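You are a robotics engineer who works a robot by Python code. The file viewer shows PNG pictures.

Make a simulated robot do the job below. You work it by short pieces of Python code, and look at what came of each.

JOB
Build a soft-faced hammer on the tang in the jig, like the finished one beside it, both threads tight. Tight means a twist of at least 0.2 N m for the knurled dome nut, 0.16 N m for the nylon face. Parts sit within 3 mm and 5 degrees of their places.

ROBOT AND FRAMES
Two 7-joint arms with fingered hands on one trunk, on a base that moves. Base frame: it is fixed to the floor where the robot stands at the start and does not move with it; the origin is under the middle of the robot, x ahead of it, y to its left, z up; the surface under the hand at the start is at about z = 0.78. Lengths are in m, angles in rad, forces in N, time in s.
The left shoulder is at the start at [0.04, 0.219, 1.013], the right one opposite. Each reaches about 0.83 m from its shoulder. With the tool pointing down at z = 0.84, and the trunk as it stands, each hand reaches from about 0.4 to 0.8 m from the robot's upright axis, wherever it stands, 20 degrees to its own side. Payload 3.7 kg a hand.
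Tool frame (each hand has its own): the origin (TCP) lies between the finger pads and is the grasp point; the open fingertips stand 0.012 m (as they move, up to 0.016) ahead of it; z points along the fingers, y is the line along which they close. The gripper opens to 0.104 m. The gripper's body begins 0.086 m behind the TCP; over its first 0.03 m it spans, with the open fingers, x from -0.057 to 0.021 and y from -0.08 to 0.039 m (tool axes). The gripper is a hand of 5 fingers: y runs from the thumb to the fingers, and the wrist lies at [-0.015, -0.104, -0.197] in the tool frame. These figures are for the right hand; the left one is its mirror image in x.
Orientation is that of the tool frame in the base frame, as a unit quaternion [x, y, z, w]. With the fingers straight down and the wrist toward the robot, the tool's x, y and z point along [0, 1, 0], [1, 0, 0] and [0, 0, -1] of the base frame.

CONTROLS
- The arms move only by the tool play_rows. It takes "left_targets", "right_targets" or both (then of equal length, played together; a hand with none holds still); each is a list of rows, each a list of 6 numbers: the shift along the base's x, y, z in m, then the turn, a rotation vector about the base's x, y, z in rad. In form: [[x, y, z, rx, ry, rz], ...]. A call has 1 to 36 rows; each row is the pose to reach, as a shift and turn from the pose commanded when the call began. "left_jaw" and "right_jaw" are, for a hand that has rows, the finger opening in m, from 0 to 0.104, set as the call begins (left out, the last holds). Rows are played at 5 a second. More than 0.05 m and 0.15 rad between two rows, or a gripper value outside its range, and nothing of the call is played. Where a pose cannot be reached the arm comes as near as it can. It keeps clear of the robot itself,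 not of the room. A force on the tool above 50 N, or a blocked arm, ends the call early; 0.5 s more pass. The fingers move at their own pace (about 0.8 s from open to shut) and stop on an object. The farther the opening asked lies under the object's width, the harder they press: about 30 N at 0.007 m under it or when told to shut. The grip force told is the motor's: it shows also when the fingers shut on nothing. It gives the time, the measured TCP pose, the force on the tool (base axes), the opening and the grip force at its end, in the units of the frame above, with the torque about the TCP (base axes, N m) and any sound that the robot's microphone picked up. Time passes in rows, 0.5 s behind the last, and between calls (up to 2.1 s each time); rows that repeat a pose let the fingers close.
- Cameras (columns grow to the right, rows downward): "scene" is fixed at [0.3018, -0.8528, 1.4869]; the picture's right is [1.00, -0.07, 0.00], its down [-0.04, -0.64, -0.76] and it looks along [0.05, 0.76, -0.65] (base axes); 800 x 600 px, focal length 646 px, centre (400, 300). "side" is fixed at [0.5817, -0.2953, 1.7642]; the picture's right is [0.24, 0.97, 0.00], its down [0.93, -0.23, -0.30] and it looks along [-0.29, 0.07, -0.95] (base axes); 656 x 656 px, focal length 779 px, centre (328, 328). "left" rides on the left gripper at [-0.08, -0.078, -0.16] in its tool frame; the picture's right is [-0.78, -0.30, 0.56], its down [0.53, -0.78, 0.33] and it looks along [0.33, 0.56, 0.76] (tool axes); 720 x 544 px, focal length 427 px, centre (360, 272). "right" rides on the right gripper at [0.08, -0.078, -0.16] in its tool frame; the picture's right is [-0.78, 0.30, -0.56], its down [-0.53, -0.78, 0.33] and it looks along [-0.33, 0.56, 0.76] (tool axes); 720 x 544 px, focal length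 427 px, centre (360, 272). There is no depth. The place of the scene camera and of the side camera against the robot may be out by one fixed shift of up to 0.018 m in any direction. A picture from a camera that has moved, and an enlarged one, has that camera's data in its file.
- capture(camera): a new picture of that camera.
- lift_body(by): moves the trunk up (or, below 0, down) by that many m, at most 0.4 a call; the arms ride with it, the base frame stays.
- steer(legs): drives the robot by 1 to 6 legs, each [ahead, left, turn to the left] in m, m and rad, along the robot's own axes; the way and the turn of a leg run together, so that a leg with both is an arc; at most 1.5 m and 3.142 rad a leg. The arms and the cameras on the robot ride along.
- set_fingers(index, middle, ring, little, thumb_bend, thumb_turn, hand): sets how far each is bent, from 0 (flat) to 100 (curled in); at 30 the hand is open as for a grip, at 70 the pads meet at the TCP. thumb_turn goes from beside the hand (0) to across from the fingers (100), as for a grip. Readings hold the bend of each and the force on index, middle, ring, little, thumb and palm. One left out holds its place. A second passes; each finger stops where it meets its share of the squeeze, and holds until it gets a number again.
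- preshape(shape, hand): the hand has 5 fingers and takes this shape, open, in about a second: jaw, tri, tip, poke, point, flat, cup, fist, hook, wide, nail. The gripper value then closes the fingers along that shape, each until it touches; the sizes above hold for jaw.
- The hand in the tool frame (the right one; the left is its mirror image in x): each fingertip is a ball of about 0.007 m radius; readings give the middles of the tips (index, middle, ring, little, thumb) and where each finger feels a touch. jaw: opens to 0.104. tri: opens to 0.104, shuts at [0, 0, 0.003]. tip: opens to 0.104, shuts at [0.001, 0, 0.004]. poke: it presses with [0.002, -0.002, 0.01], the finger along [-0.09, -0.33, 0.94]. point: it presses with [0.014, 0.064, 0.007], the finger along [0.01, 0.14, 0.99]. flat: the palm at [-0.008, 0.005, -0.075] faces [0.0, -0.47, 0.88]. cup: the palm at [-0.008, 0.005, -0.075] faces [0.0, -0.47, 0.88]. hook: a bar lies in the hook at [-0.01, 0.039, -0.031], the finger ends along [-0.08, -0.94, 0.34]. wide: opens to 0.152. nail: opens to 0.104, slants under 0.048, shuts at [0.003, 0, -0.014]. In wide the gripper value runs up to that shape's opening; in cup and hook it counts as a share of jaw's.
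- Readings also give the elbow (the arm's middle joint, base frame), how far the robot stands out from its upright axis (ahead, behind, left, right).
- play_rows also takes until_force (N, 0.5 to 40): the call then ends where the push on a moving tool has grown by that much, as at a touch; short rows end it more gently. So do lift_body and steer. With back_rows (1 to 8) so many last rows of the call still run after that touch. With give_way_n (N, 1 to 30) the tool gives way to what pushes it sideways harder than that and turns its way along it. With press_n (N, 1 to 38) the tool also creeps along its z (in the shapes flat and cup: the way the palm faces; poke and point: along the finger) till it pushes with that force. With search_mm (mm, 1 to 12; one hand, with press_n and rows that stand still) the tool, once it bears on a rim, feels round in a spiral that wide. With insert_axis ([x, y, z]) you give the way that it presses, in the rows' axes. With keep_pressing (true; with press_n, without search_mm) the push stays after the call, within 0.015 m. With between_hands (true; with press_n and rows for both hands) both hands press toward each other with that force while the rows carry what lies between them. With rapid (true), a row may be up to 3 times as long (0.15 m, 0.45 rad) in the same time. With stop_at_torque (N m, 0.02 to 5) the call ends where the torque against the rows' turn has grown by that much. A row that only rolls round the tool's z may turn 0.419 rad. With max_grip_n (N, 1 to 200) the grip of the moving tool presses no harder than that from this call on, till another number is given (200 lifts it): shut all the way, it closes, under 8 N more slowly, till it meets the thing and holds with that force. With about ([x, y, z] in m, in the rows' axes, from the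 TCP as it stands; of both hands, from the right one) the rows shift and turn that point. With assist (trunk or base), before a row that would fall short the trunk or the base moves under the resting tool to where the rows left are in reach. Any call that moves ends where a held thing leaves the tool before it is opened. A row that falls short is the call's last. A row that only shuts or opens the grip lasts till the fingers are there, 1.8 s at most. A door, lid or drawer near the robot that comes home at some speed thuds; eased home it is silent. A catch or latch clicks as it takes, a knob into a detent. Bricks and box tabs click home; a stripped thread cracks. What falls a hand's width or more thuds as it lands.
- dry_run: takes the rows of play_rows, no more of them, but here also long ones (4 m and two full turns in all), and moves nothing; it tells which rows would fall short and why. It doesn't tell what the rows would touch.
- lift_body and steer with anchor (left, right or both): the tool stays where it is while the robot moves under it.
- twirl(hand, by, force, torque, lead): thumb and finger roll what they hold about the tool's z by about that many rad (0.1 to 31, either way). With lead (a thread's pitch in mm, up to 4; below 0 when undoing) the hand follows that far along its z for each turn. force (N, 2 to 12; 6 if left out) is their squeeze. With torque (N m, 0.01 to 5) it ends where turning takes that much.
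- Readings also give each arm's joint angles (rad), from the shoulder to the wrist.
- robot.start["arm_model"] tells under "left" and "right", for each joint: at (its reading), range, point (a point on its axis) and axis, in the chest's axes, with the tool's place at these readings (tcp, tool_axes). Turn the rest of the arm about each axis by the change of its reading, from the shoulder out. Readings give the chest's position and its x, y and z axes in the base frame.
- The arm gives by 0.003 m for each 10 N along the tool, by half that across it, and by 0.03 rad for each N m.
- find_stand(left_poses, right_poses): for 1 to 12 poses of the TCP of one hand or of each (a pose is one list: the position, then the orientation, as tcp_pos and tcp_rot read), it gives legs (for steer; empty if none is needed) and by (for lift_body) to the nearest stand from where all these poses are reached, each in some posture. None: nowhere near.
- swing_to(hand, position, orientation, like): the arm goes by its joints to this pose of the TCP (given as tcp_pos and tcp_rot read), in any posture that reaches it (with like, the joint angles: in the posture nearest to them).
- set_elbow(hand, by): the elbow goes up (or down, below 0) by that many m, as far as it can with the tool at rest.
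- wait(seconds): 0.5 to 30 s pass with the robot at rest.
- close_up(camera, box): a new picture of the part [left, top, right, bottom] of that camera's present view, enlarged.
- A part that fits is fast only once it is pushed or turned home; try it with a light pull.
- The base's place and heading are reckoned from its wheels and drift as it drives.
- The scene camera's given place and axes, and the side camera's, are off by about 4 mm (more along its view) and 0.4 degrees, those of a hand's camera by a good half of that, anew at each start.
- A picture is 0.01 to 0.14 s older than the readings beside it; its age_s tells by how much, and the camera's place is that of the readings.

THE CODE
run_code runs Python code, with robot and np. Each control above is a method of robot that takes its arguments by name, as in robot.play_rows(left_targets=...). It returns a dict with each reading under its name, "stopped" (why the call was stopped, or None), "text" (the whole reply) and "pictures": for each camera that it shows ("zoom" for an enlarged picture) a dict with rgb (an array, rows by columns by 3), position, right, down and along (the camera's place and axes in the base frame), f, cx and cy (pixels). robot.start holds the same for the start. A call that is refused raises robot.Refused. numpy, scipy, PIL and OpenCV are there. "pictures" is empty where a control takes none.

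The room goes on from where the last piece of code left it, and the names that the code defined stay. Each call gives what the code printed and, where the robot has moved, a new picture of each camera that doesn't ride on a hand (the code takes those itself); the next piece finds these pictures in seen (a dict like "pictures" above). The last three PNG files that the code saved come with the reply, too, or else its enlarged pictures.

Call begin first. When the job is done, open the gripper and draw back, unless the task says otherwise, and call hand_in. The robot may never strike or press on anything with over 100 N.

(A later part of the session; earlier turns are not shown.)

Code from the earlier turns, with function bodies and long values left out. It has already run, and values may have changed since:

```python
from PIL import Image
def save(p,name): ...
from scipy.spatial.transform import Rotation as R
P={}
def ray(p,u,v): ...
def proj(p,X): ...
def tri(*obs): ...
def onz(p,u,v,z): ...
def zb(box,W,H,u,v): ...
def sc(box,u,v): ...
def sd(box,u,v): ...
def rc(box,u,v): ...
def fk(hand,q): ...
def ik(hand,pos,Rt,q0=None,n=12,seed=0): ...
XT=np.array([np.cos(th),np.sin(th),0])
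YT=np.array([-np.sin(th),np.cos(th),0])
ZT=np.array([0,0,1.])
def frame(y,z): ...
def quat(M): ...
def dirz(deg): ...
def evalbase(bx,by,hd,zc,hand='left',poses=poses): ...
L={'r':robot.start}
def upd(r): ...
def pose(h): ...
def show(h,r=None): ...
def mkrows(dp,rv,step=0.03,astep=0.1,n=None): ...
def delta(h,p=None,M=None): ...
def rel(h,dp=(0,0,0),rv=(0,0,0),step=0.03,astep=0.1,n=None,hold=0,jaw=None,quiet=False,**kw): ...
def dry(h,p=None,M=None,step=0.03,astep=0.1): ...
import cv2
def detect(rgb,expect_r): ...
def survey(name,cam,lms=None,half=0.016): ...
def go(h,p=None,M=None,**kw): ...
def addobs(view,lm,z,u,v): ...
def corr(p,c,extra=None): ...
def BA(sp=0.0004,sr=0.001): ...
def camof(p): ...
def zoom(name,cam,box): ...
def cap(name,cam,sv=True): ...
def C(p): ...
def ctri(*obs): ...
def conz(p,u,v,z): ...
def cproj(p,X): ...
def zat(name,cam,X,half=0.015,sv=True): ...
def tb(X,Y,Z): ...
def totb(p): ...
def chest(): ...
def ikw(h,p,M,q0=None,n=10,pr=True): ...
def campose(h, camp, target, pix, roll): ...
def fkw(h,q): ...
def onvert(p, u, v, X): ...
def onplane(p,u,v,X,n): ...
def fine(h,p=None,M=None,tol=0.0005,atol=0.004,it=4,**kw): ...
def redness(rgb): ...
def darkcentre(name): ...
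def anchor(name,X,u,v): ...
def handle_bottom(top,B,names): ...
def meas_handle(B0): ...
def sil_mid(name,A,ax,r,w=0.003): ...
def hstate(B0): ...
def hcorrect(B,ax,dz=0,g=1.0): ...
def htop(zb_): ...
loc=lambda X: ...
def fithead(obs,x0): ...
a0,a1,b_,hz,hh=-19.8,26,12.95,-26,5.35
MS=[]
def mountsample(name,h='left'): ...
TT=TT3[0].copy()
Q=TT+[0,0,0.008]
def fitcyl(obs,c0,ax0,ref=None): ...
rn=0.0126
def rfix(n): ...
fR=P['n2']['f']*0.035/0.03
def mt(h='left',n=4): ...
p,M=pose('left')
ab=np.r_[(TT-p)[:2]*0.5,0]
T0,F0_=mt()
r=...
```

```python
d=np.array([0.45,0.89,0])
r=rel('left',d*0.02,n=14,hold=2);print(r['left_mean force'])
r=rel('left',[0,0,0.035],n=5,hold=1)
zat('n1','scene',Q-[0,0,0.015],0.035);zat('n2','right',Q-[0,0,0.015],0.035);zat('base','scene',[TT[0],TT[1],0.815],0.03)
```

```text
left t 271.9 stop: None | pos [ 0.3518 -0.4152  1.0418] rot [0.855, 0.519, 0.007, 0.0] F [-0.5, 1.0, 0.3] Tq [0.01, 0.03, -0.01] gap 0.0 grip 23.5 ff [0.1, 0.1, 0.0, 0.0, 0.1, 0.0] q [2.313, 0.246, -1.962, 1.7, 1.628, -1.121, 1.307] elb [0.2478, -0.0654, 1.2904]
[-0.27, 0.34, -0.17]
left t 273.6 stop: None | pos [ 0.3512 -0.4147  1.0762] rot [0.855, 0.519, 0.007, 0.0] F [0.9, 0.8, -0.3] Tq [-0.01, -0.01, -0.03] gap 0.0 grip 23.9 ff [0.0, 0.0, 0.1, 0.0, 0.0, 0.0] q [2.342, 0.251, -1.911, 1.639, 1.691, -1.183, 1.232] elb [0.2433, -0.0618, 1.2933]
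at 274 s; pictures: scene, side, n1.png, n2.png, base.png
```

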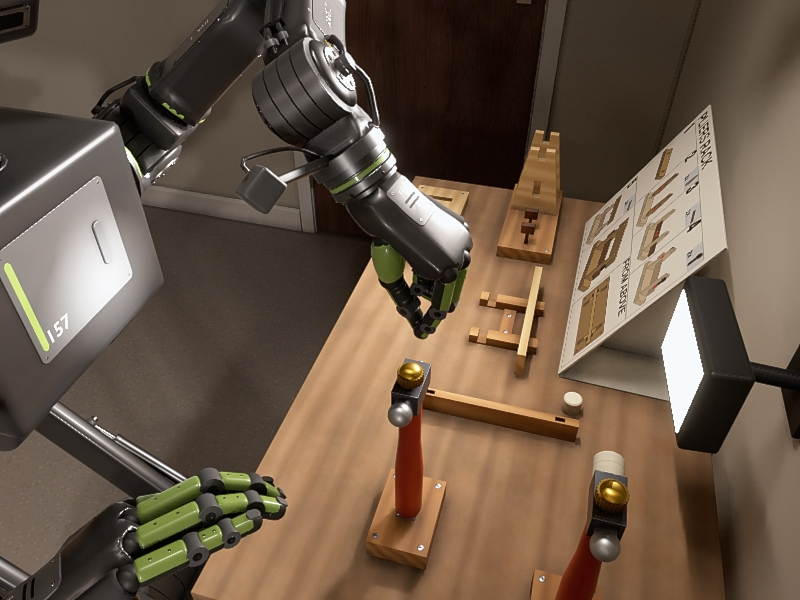

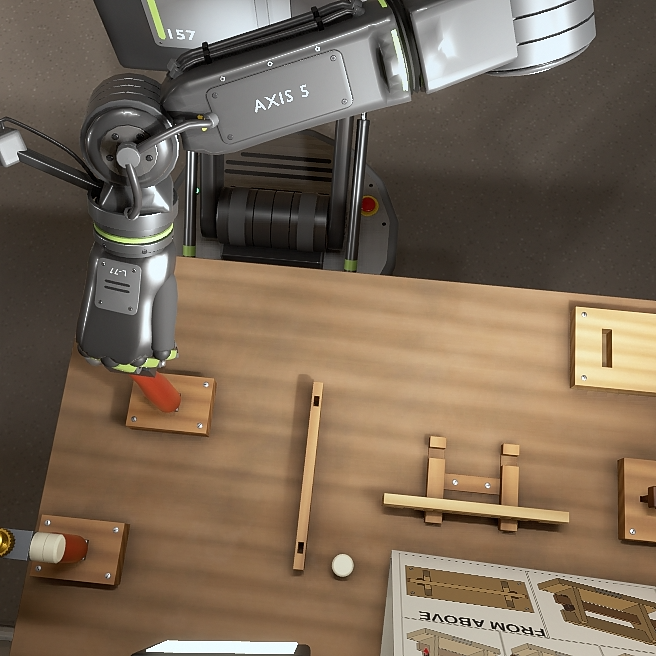

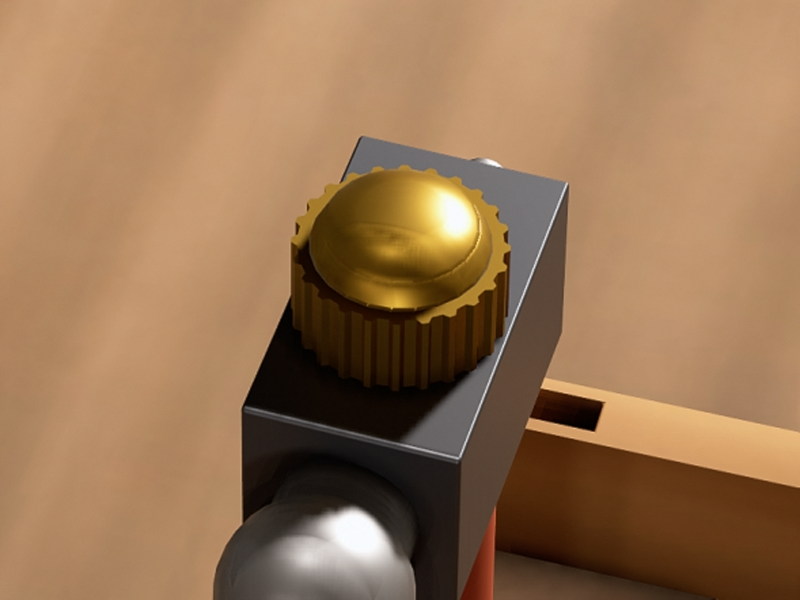

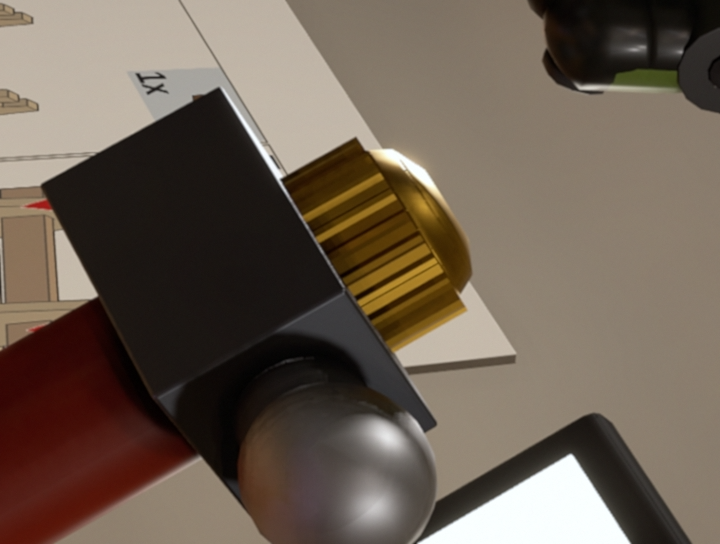

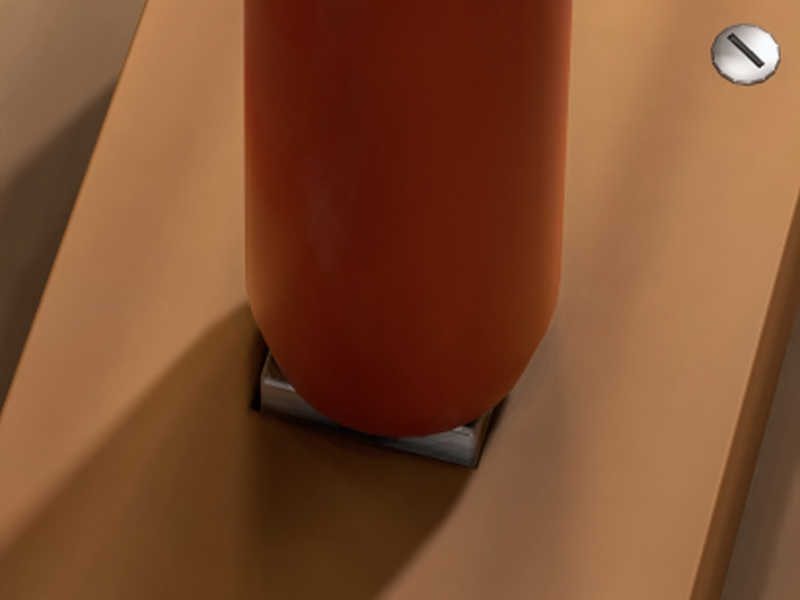

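```python
RC=np.mean(MS,0)[3:].reshape(3,3).T;U,_,Vt=np.linalg.svd(RC);RC=U@Vt
def cpose(h='left'):
    c=robot.capture(camera=h)['pictures'][h];Rc=np.c_[c['right'],c['down'],c['along']];M=Rc@RC.T;U,_,Vt=np.linalg.svd(M);M=U@Vt
    return np.array(c['position'])-M@np.array([-0.08,-0.078,-0.16]),M
def cgo(p,M,**kw):
    p0,M0_=cpose();r=rel('left',np.array(p)-p0,R.from_matrix(M@M0_.T).as_rotvec(),**kw)
    p0,M0_=cpose();print('  cerr',np.round(totb(p-p0)*1000,1),np.round(totb(R.from_matrix(M@M0_.T).as_rotvec()),4));return r
rfix('n2')
NC,ax=fitcyl([('n2',0,rn,281,180,1),('n2',0,rn,393,353,1),('n2',0.011,rn,467,309,1),('n2',0.011,rn,357,137,1),('n1',0.011,rn,291,240,1),('n1',0.011,rn,511,244,1),('n1',0.011,rn,408,324),('n1',0.011,rn,405,165),('n1',0,rn,397,391)],TT+[0,0,-0.009],ZT)
r=upd(robot.preshape(shape='tri',hand='left'))
Mt=frame(dirz(-5),-ZT)
r=rel('left',jaw=0.036,hold=3,max_grip_n=8,quiet=True);print(r['left_fingertips'])
cgo(NC+[0,0,0.035]+Mt[:,1]*0.0008,Mt,step=0.008,hold=2)
cgo(NC+[0,0,0.012]+Mt[:,1]*0.0008,Mt,step=0.005,hold=2,until_force=2.5)
zat('n1','scene',NC+[0,0,0.008],0.035);zat('n2','right',NC+[0,0,0.008],0.035);zat('l','left',NC+[0,0,0.008],0.035)
```

```text
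res [-1.9 -2.   1.8 -0.1  1.9  1.2 -1.2 -1.9 -0.   0.7  1.1  1.3 -0.6 -1.  -0.1] 
centre [-0.21  0.86 -9.45] axis [0.0003 0.0015 1.    ]
[[-0.0092, 0.0246, 0.0038], [0.009, 0.0246, 0.0033], [0.0252, -0.0067, -0.0546], [0.0355, -0.0076, -0.0617], [0.0001, -0.0266, 0.0037]]
left t 278.4 stop: None | pos [ 0.3456 -0.4344  1.0648] rot [0.737, 0.676, 0.001, 0.001] F [-0.4, 0.9, -0.4] Tq [-0.02, -0.01, 0.02] gap 0.035 grip 0.0 ff [0.0, 0.0, 0.1, 0.0, 0.0, 0.0] q [2.374, 0.054, -1.977, 1.518, 1.744, -1.339, 1.604] elb [0.2183, -0.1196, 1.3082]
  cerr [-1.5 -0.1 -0.9] [-0.0006  0.003   0.001 ]
left t 279.9 stop: None | pos [ 0.344 -0.433  1.04 ] rot [0.738, 0.675, 0.002, 0.0] F [0.1, 0.6, 0.3] Tq [0.01, -0.03, 0.02] gap 0.035 grip 0.1 ff [0.0, 0.0, 0.0, 0.0, 0.1, 0.0] q [2.354, 0.051, -2.009, 1.569, 1.716, -1.295, 1.66] elb [0.2261, -0.119, 1.2989]
  cerr [ 0.4 -0.4  1.3] [-0.0019  0.0044  0.0025]
at 280 s; pictures: scene, side, n1.png, n2.png, l.png
```

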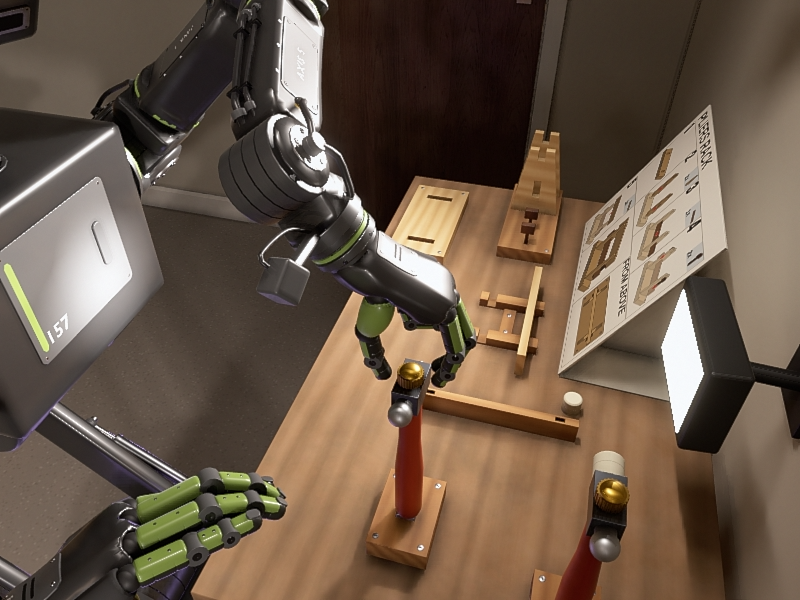

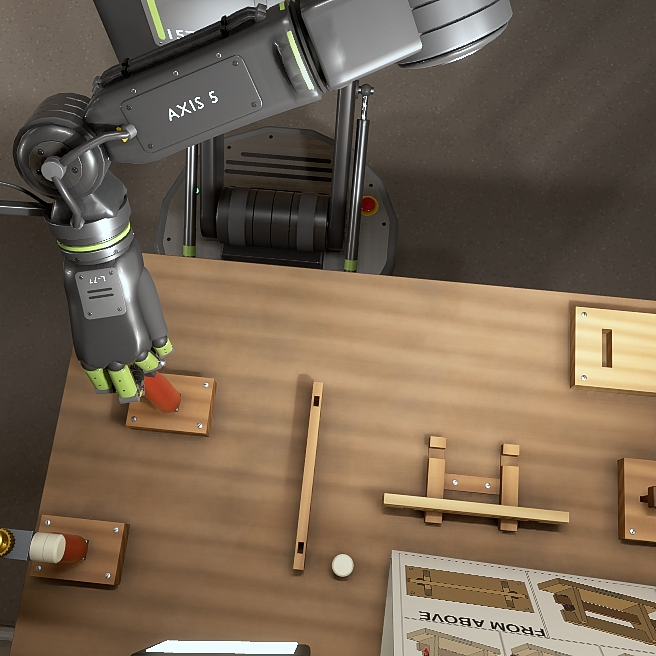

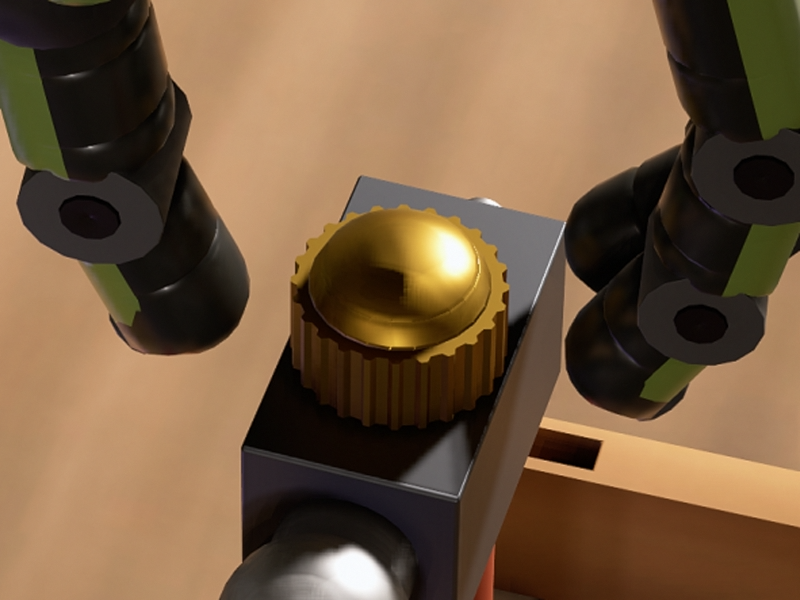

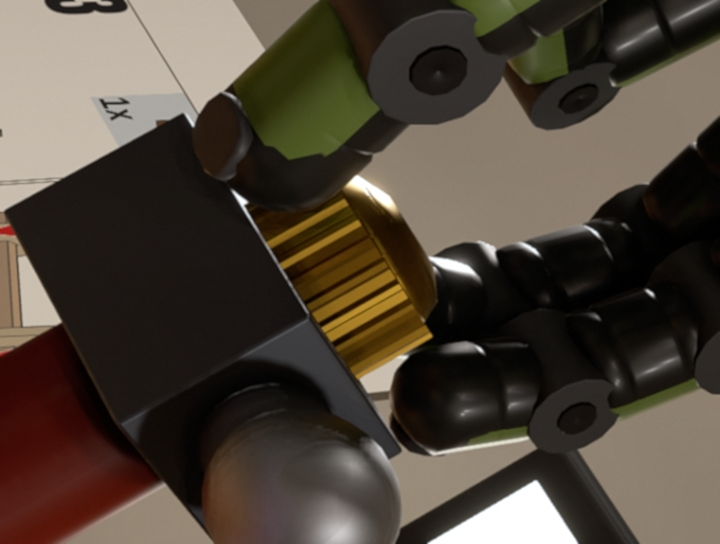

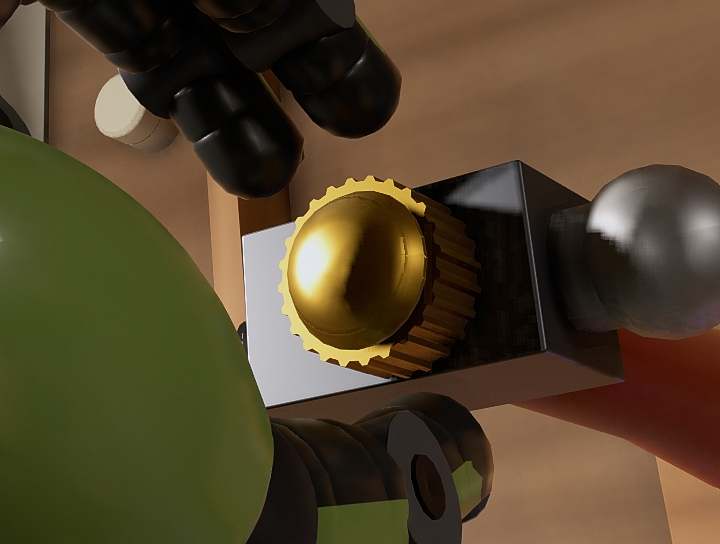

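```python
p,M=cpose()
for nm,o in [('index',(('l',348,88),('n1',627,356))),('middle',(('l',250,146),('n1',624,240))),('thumb',(('l',435,452),('n1',185,292)))]:
    X,e=ctri(*o);print(nm,np.round(M.T@(X-NC)*1000,1),e)
print(cproj('l',NC+[0,0,0.011]),L['r']['left_fingertips'])
```

```text
index [-7.4 25.9 -6.9] [0.0002 0.0002]
middle [ 9.5 25.8 -8.3] [0.0002 0.0002]
thumb [ -0.7 -25.2  -8.7] [0.0009 0.0009]
[348.0129 267.2357] [[-0.0092, 0.0246, 0.0038], [0.009, 0.0246, 0.0033], [0.0252, -0.0067, -0.0546], [0.0355, -0.0076, -0.0617], [0.0001, -0.0266, 0.0037]]
at 280 s; pictures: none, as the robot has not moved
```

```python
T0,F0_=mt();print('zero',T0,F0_)
for g in (6,12,20):
    r=rel('left',jaw=0.0,hold=6,max_grip_n=g);print(r.get('left_touch'),r.get('left_mean force'))
    if r['stopped'] or r['left_finger_gap']<0.008: break
zat('n1','scene',NC+[0,0,0.008],0.035);zat('l','left',NC+[0,0,0.008],0.035)
```

```text
zero [ 0.0075 -0.005   0.0175] [0.0225 0.     0.065 ]
left t 284.4 stop: None | pos [ 0.3436 -0.4335  1.0402] rot [0.738, 0.675, 0.002, 0.0] F [0.3, -0.7, 0.3] Tq [-0.03, 0.0, 0.0] gap 0.0173 grip 3.9 ff [2.8, 1.5, 0.0, 0.0, 4.4, 0.1] q [2.354, 0.049, -2.009, 1.567, 1.716, -1.295, 1.66] elb [0.2261, -0.119, 1.2989]
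[[-0.0072, 0.0112, 0.0036], [0.0043, 0.0123, 0.0036], None, None, [0.0005, -0.0121, 0.0036]] [-0.32, -0.13, 0.16]
left t 285.8 stop: None | pos [ 0.3437 -0.4335  1.0399] rot [0.737, 0.676, 0.002, 0.0] F [-0.3, 0.3, -0.2] Tq [0.01, 0.03, 0.04] gap 0.0184 grip 8.4 ff [5.2, 3.7, 0.0, 0.0, 8.7, 0.1] q [2.354, 0.049, -2.009, 1.569, 1.716, -1.295, 1.662] elb [0.2261, -0.119, 1.2989]
[[-0.0071, 0.0114, 0.0041], [0.0048, 0.0107, 0.0032], None, None, [0.001, -0.0112, 0.0025]] [-0.27, -0.23, 0.04]
left t 287.3 stop: None | pos [ 0.3437 -0.4335  1.04  ] rot [0.737, 0.676, 0.002, 0.0] F [-0.4, -0.1, 0.5] Tq [0.01, 0.02, 0.03] gap 0.0167 grip 14.3 ff [7.5, 5.1, 0.1, 0.0, 13.0, 0.1] q [2.354, 0.049, -2.009, 1.567, 1.716, -1.297, 1.662] elb [0.2261, -0.119, 1.2989]
[[-0.0081, 0.0115, 0.0044], [0.0059, 0.0116, 0.0033], None, None, [-0.0001, -0.0111, 0.0038]] [-0.32, -0.3, -0.15]
at 287 s; pictures: scene, side, n1.png, l.png
```

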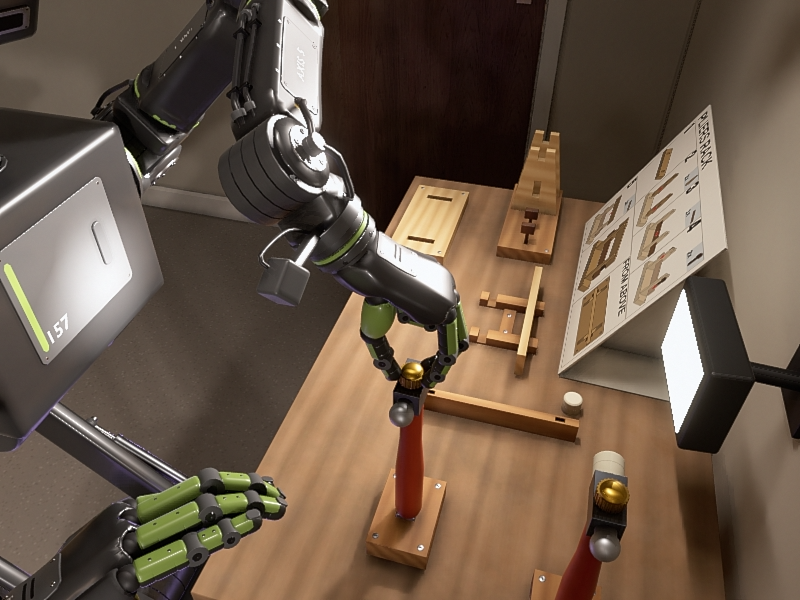

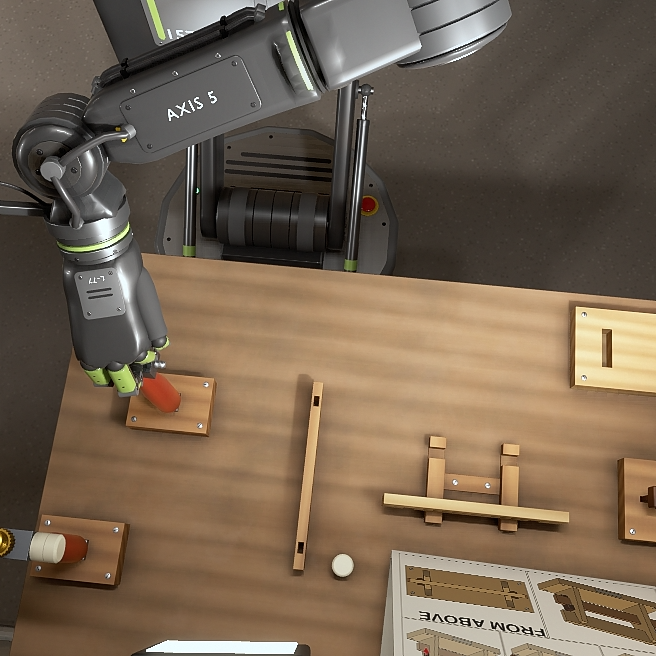

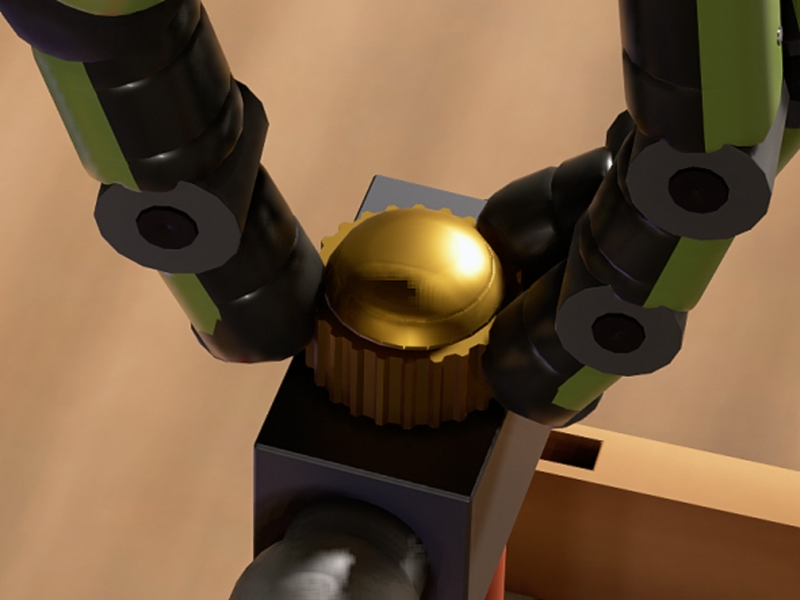

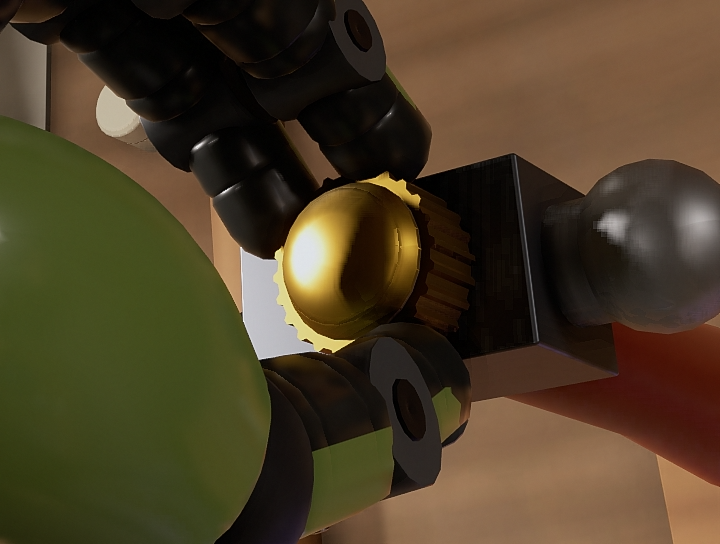

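```python
r=rel('left',jaw=0.0,hold=5,max_grip_n=28);print(r.get('left_touch'),r.get('left_mean force'))
def turnsteps(axis,n,d,lim,T0,about=None):
    for i in range(n):
        kw={} if about is None else {'about':list(map(float,about))}
        r=rel('left',[0,0,0],np.array(axis)*d,n=2,hold=1,quiet=True,**kw);Tq,F=mt(n=3);t=-(Tq-T0)@np.array(axis)
        print(i,r['stopped'],'twist %.3f'%t,'Tq',Tq,'F',F,r['left_grip_force'],r['left_finger_gap'],L['r']['left_finger forces'])
        if r['stopped'] or t>lim or np.linalg.norm(F)>4 or r['left_finger_gap']<0.008: break
    return t
if not r['stopped']: turnsteps(-ZT,7,0.06,0.13,T0)
zat('n1','scene',NC+[0,0,0.0],0.035);zat('l','left',NC+[0,0,0.008],0.035)
```

```text
left t 289.0 stop: None | pos [ 0.3438 -0.4335  1.0401] rot [0.737, 0.676, 0.002, 0.0] F [-0.4, -0.4, 0.6] Tq [0.05, 0.01, 0.04] gap 0.0142 grip 19.7 ff [12.6, 11.3, 0.0, 0.0, 22.1, 0.1] q [2.354, 0.049, -2.009, 1.569, 1.716, -1.297, 1.662] elb [0.2261, -0.119, 1.2989]
[[-0.0084, 0.0108, 0.0034], [0.0075, 0.0107, 0.0052], None, None, [0.0008, -0.0109, 0.0033]] [-0.46, -0.21, -0.06]
0 None twist 0.059 Tq [0.0267 0.     0.0767] F [-0.35   -0.21    0.3033] 28.2 0.0142 [13.2, 14.4, 0.0, 0.0, 24.9, 0.0]
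1 None twist 0.062 Tq [ 0.0433 -0.0233  0.08  ] F [-0.6533 -0.1767 -0.2667] 27.8 0.0141 [13.0, 16.1, 0.0, 0.1, 25.1, 0.0]
2 None twist 0.012 Tq [-0.0233  0.      0.03  ] F [ 0.1533 -2.7533  0.83  ] 28.2 0.0133 [0.0, 0.0, 0.0, 0.0, 6.3, 0.0]
3 stopped in row 2 (left hand): the held thing left the tool; the commanded pose is now the measured one twist -0.038 Tq [-0.0067  0.01   -0.02  ] F [ 1.1633 -0.7767  0.3433] 28.2 0.0 [0.0, 0.0, 0.0, 0.1, 0.0, 0.0]
at 299 s; pictures: scene, side, n1.png, l.png
```

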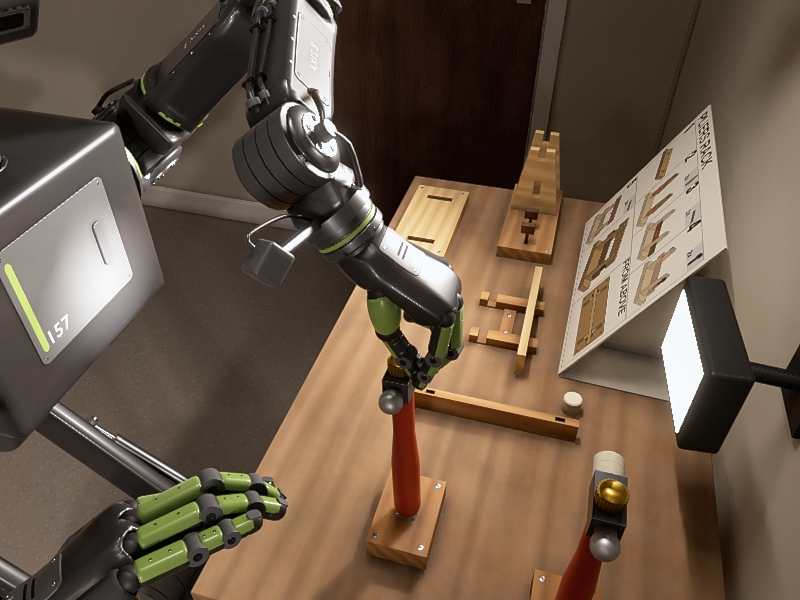

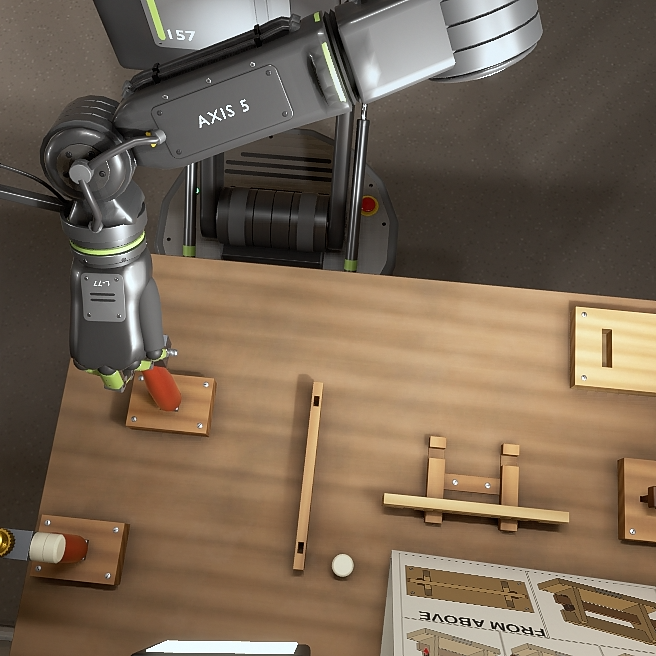

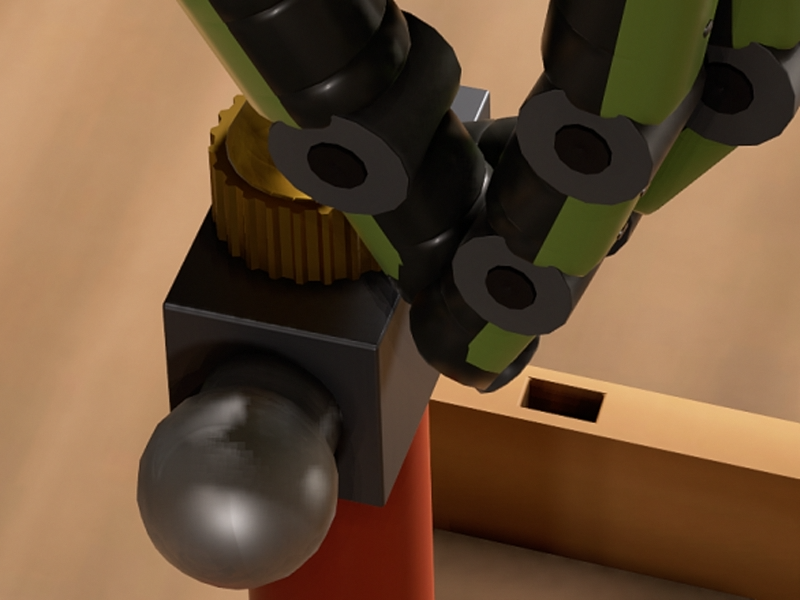

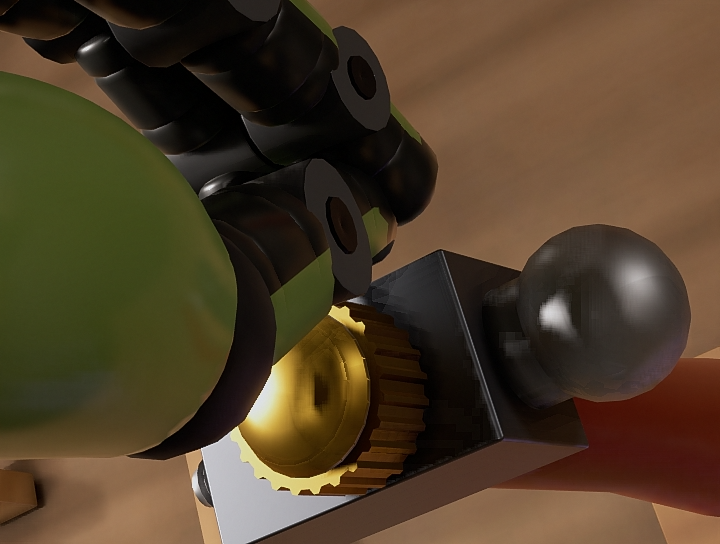

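```python
d=np.array([0.6,-0.8,0])
r=rel('left',d*0.016+[0,0,0.003],n=12,hold=2,until_force=5);print(r.get('left_mean force'))
zat('n1','scene',NC+[0,0,0.0],0.04);zat('l','left',NC+[0,0,0.008],0.04)
```

```text
left t 302.2 stop: None | pos [ 0.3545 -0.4463  1.0443] rot [0.799, 0.601, 0.0, 0.003] F [-0.5, 0.5, 1.0] Tq [-0.02, -0.01, 0.0] gap 0.0 grip 25.7 ff [0.0, 0.0, 0.0, 0.0, 0.1, 0.0] q [2.304, 0.094, -1.967, 1.543, 1.665, -1.22, 1.466] elb [0.2388, -0.1121, 1.2879]
[0.05, 0.06, 0.12]
at 302 s; pictures: scene, side, n1.png, l.png
```

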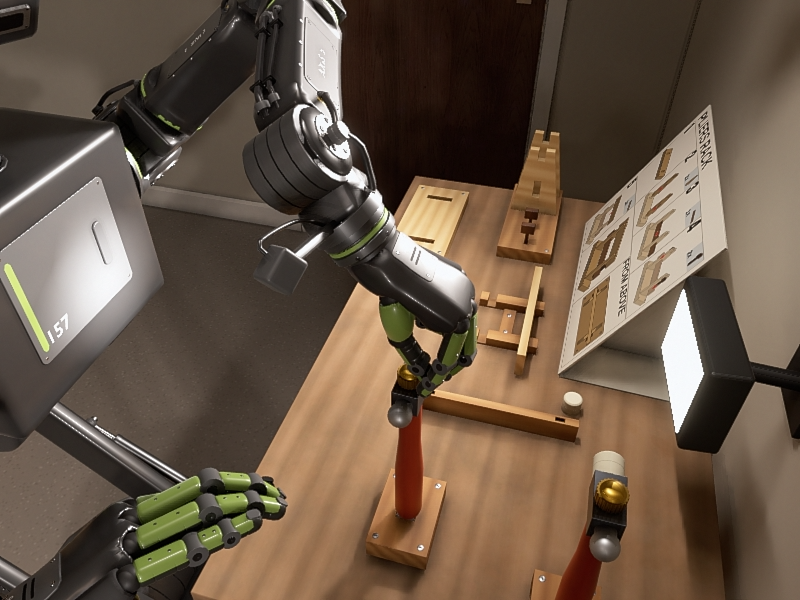

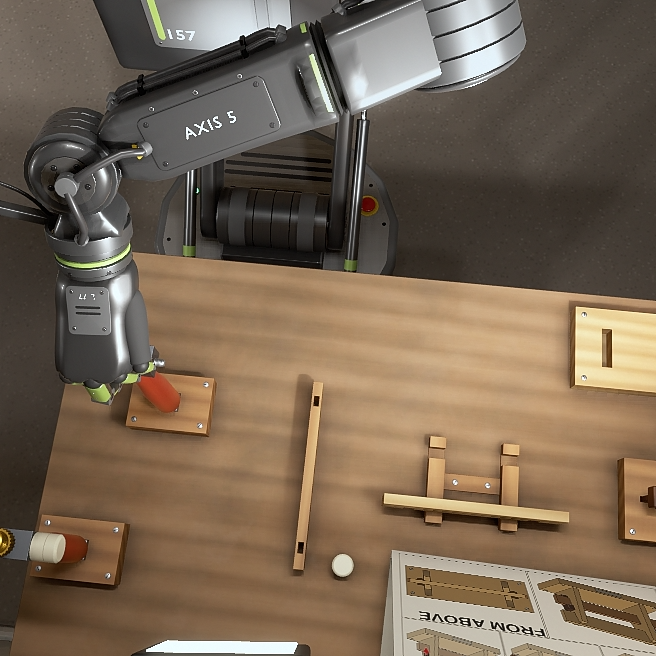

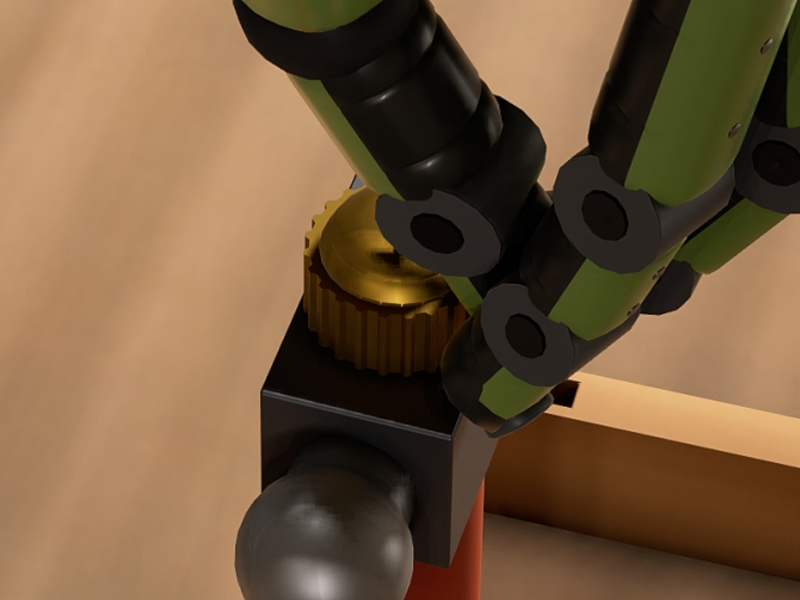

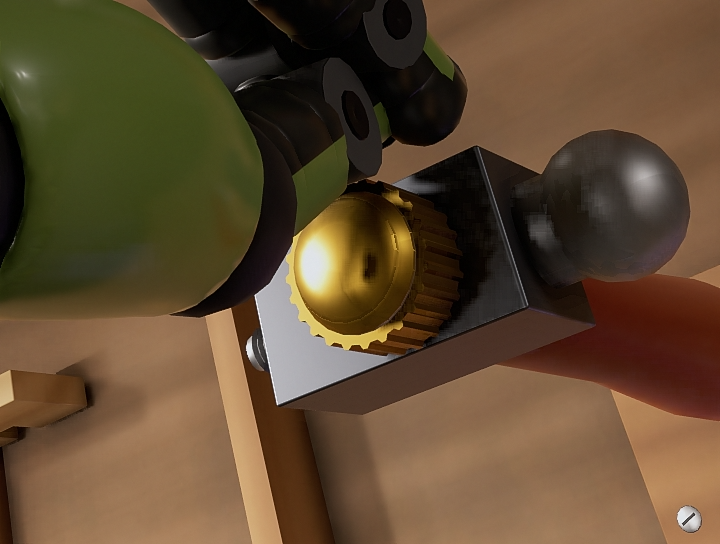

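```python
r=rel('left',[0.002,-0.002,0.03],n=6,hold=1,quiet=True)
r=rel('left',jaw=0.036,hold=4,max_grip_n=6,quiet=True)
Mt=frame(dirz(-5),-ZT)
cgo(NC+[0,0,0.035]+Mt[:,1]*0.0003,Mt,step=0.006,hold=2,quiet=True)
cgo(NC+[0,0,0.0115]+Mt[:,1]*0.0003,Mt,step=0.005,hold=2,until_force=2.5)
zat('n1','scene',NC+[0,0,0.008],0.035);zat('l','left',NC+[0,0,0.008],0.035)
```

```text
cerr [-0.8 -1.8  0.5] [-0.0002  0.0051  0.001 ]
left t 308.9 stop: None | pos [ 0.3425 -0.4352  1.0405] rot [0.738, 0.675, -0.002, -0.001] F [-1.1, 0.1, -0.3] Tq [-0.01, -0.03, -0.03] gap 0.0356 grip 0.1 ff [0.0, 0.0, 0.0, 0.0, 0.1, 0.0] q [2.335, 0.051, -1.984, 1.552, 1.71, -1.318, 1.649] elb [0.2283, -0.1211, 1.2981]
  cerr [-0.9  1.9 -0.9] [ 0.002  -0.0058  0.0027]
at 309 s; pictures: scene, side, n1.png, l.png
```

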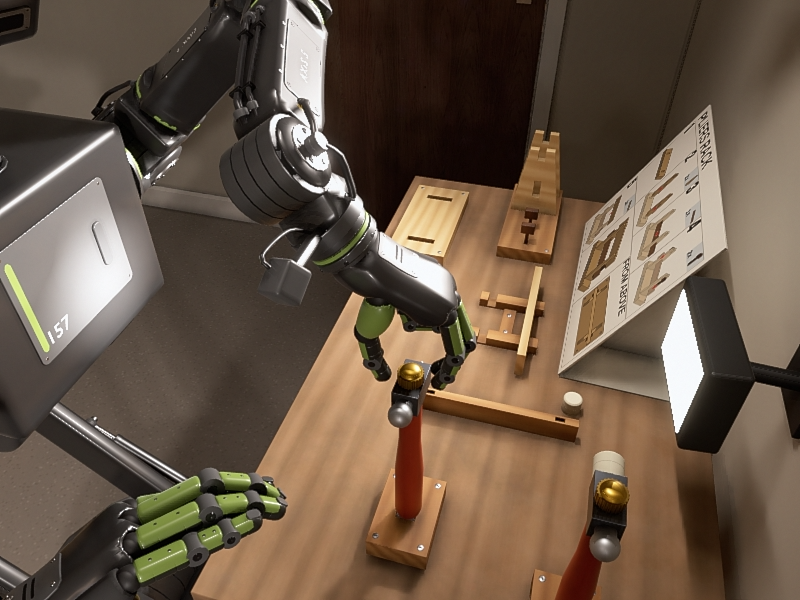

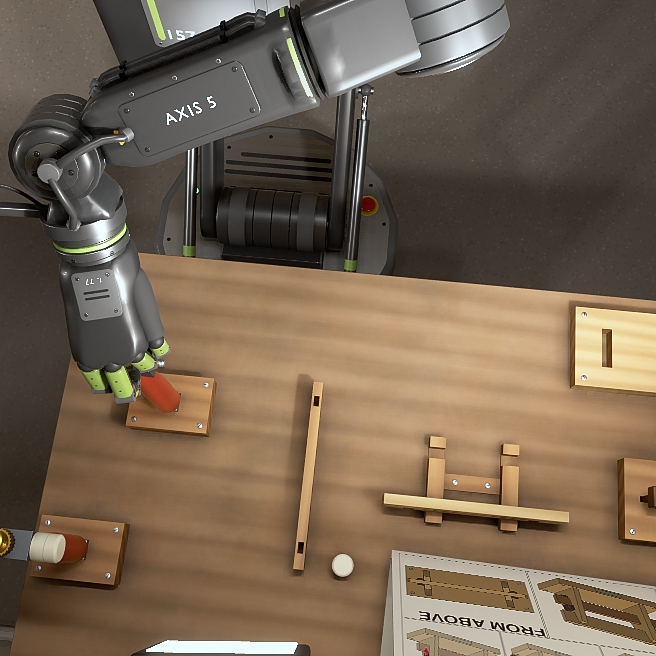

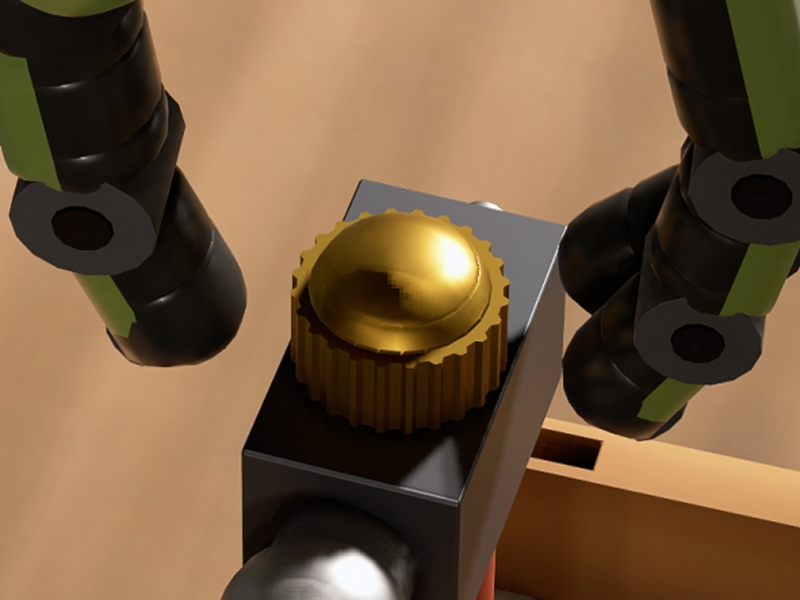

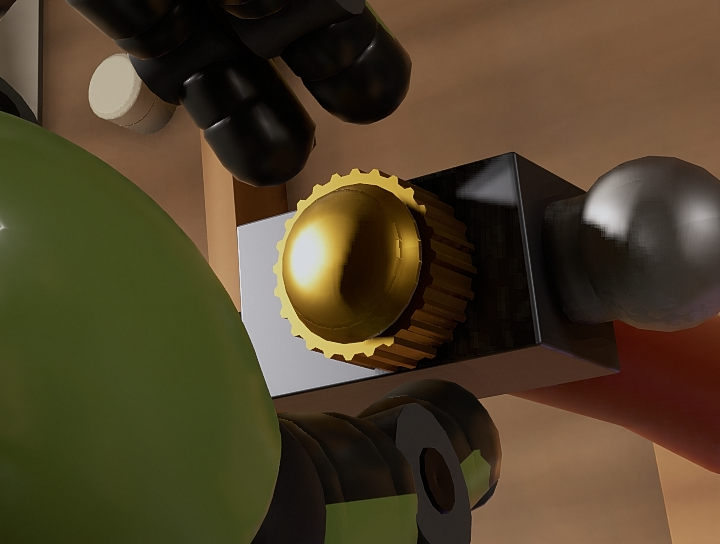

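```python
r=rel('left',Mt[:,0]*0.0018,n=1,hold=2,quiet=True)
T0,F0_=mt();print('zero',T0,F0_)
for g in (6,14):
    r=rel('left',jaw=0.0,hold=8,max_grip_n=g);print(r.get('left_touch'),r.get('left_mean force'))
def turnsteps(axis,n,d,lim,T0,about=None,mingap=0.010,pic=None):
    for i in range(n):
        kw={} if about is None else {'about':list(map(float,about))}
        r=rel('left',[0,0,0],np.array(axis)*d,n=2,hold=1,quiet=True,**kw);Tq,F=mt(n=3);t=-(Tq-T0)@np.array(axis);r2=L['r']
        ft=np.array(r2['left_fingertips'])[[0,1,4]]*1000
        print(i,r['stopped'],'twist %.3f'%t,'F',np.round(F,1),r2['left_grip_force'],r2['left_finger_gap'],[r2['left_finger forces'][k] for k in(0,1,4)],'tips',np.round(ft,1).tolist())
        if pic: zat('s%d'%i,'left',pic,0.022,sv=False)
        if r['stopped'] or t>lim or np.linalg.norm(F)>2.5 or r2['left_finger_gap']<mingap or r2['left_finger forces'][4]<4 or r2['left_finger forces'][0]<1: break
    return t,i
t,i=turnsteps(-ZT,6,0.05,0.24,T0,pic=tuple(NC+[0,0,0.008]))
Image.fromarray(np.vstack([np.hstack([cv2.resize(np.asarray(P['s%d'%min(i,k*3+j)]['rgb']).astype(np.uint8),(400,302)) for j in range(3)]) for k in range(2)])).save('seq.png')
```

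```text
zero [0.0025 0.01   0.0125] [ 0.0625  0.1375 -0.0125]
left t 314.4 stop: None | pos [ 0.3428 -0.4344  1.0411] rot [0.738, 0.675, -0.002, -0.001] F [0.4, 0.3, 0.3] Tq [0.0, 0.01, 0.0] gap 0.0158 grip 4.2 ff [3.4, 1.6, 0.0, 0.0, 4.5, 0.0] q [2.337, 0.056, -1.986, 1.555, 1.71, -1.318, 1.649] elb [0.2258, -0.1188, 1.297]
[[-0.0074, 0.0075, 0.0039], [0.0066, 0.0088, 0.0049], None, None, [0.0004, -0.014, 0.0027]] [0.13, 0.03, 0.45]
left t 316.3 stop: None | pos [ 0.3428 -0.4344  1.0409] rot [0.738, 0.675, -0.002, -0.001] F [0.3, -0.8, -0.1] Tq [0.0, -0.03, -0.03] gap 0.0159 grip 9.6 ff [6.2, 3.5, 0.0, 0.0, 9.3, 0.0] q [2.337, 0.056, -1.986, 1.557, 1.709, -1.316, 1.649] elb [0.2258, -0.1188, 1.297]
[[-0.0069, 0.0094, 0.0039], [0.0074, 0.0087, 0.0038], None, None, [0.0002, -0.0131, 0.0024]] [0.08, -0.38, 0.19]
0 None twist -0.006 F [ 0.3 -0.4 -0.3] 9.4 0.0159 [5.9, 4.1, 9.5] tips [[-9.2, 12.7, 4.1], [9.3, 13.0, 4.2], [0.3, -19.5, 2.6]]
1 None twist 0.044 F [ 0.1 -0.2  0.2] 14.2 0.0155 [7.8, 5.8, 12.8] tips [[-9.2, 12.7, 4.1], [9.2, 12.9, 2.3], [0.4, -17.4, 2.5]]
2 None twist 0.124 F [ 0.6 -0.3 -0.1] 14.0 0.016 [8.7, 6.7, 14.2] tips [[-8.6, 12.3, 3.7], [9.2, 12.9, 2.3], [0.4, -17.4, 2.5]]
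3 None twist 0.101 F [ 0.4 -0.6  0.1] 13.6 0.0161 [8.5, 6.7, 14.2] tips [[-8.6, 12.3, 3.7], [9.2, 12.9, 2.3], [0.4, -17.4, 2.5]]
4 None twist 0.101 F [ 0.4 -0.1  0.2] 13.9 0.0164 [8.8, 6.6, 14.3] tips [[-8.6, 12.3, 3.7], [9.2, 12.9, 2.3], [0.4, -17.4, 2.5]]
5 None twist 0.104 F [ 0.5 -0.6 -0. ] 14.1 0.0165 [9.2, 6.8, 13.6] tips [[-7.4, 12.1, 3.6], [9.2, 12.9, 2.3], [0.4, -17.4, 2.5]]
at 330 s; pictures: scene, side, seq.png
```

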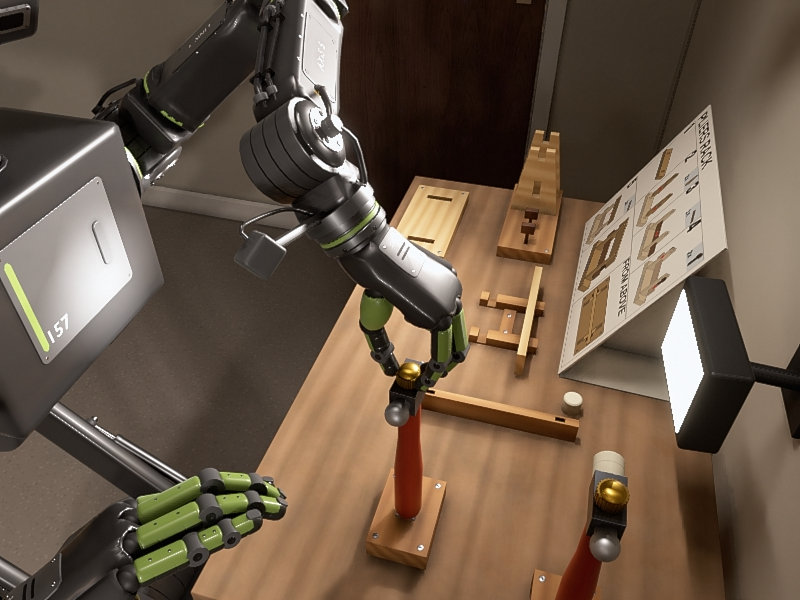

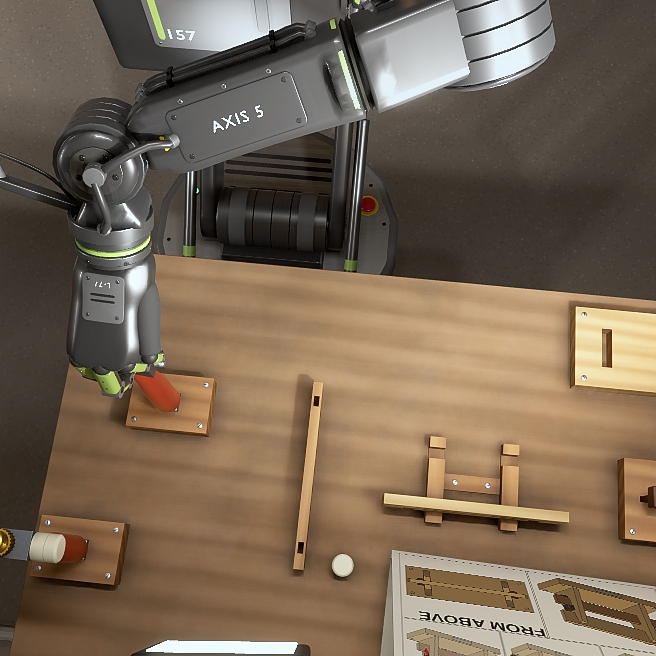

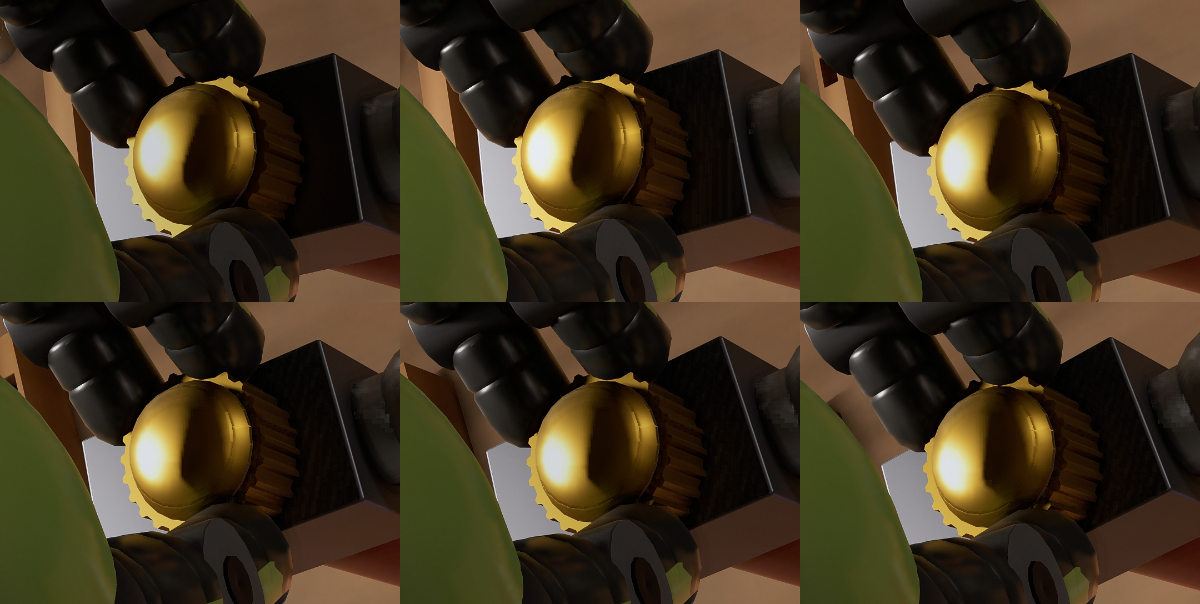

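```python
def unwrap(name,c,r0=0.0095,r1=0.0145,z=0.011):
    p=C(name);an=np.radians(np.arange(0,360,0.25));rs=np.linspace(r1,r0,60)
    X=c+[0,0,z]+rs[:,None,None]*(np.cos(an)[None,:,None]*XT+np.sin(an)[None,:,None]*YT)-p['position'];zz=X@p['along']
    u=p['cx']+p['f']*(X@p['right'])/zz;v=p['cy']+p['f']*(X@p['down'])/zz
    return cv2.remap(np.asarray(P[name]['rgb']).astype(np.uint8),(u-.5).astype(np.float32),(v-.5).astype(np.float32),cv2.INTER_LINEAR)
g=lambda im:(255*(np.asarray(im)/255.)**0.6).astype(np.uint8)
Image.fromarray(np.vstack([np.hstack([g(P['s2']['rgb']),g(P['s3']['rgb'])]),np.hstack([g(P['s4']['rgb']),g(P['s5']['rgb'])])])).save('seq.png')
print(L['r'].get('left_touch'))
```

```text
[[-0.0071, 0.009, 0.0043], [0.0068, 0.0092, 0.0038], None, None, [0.0003, -0.0125, 0.003]]
at 330 s; pictures: seq.png
```

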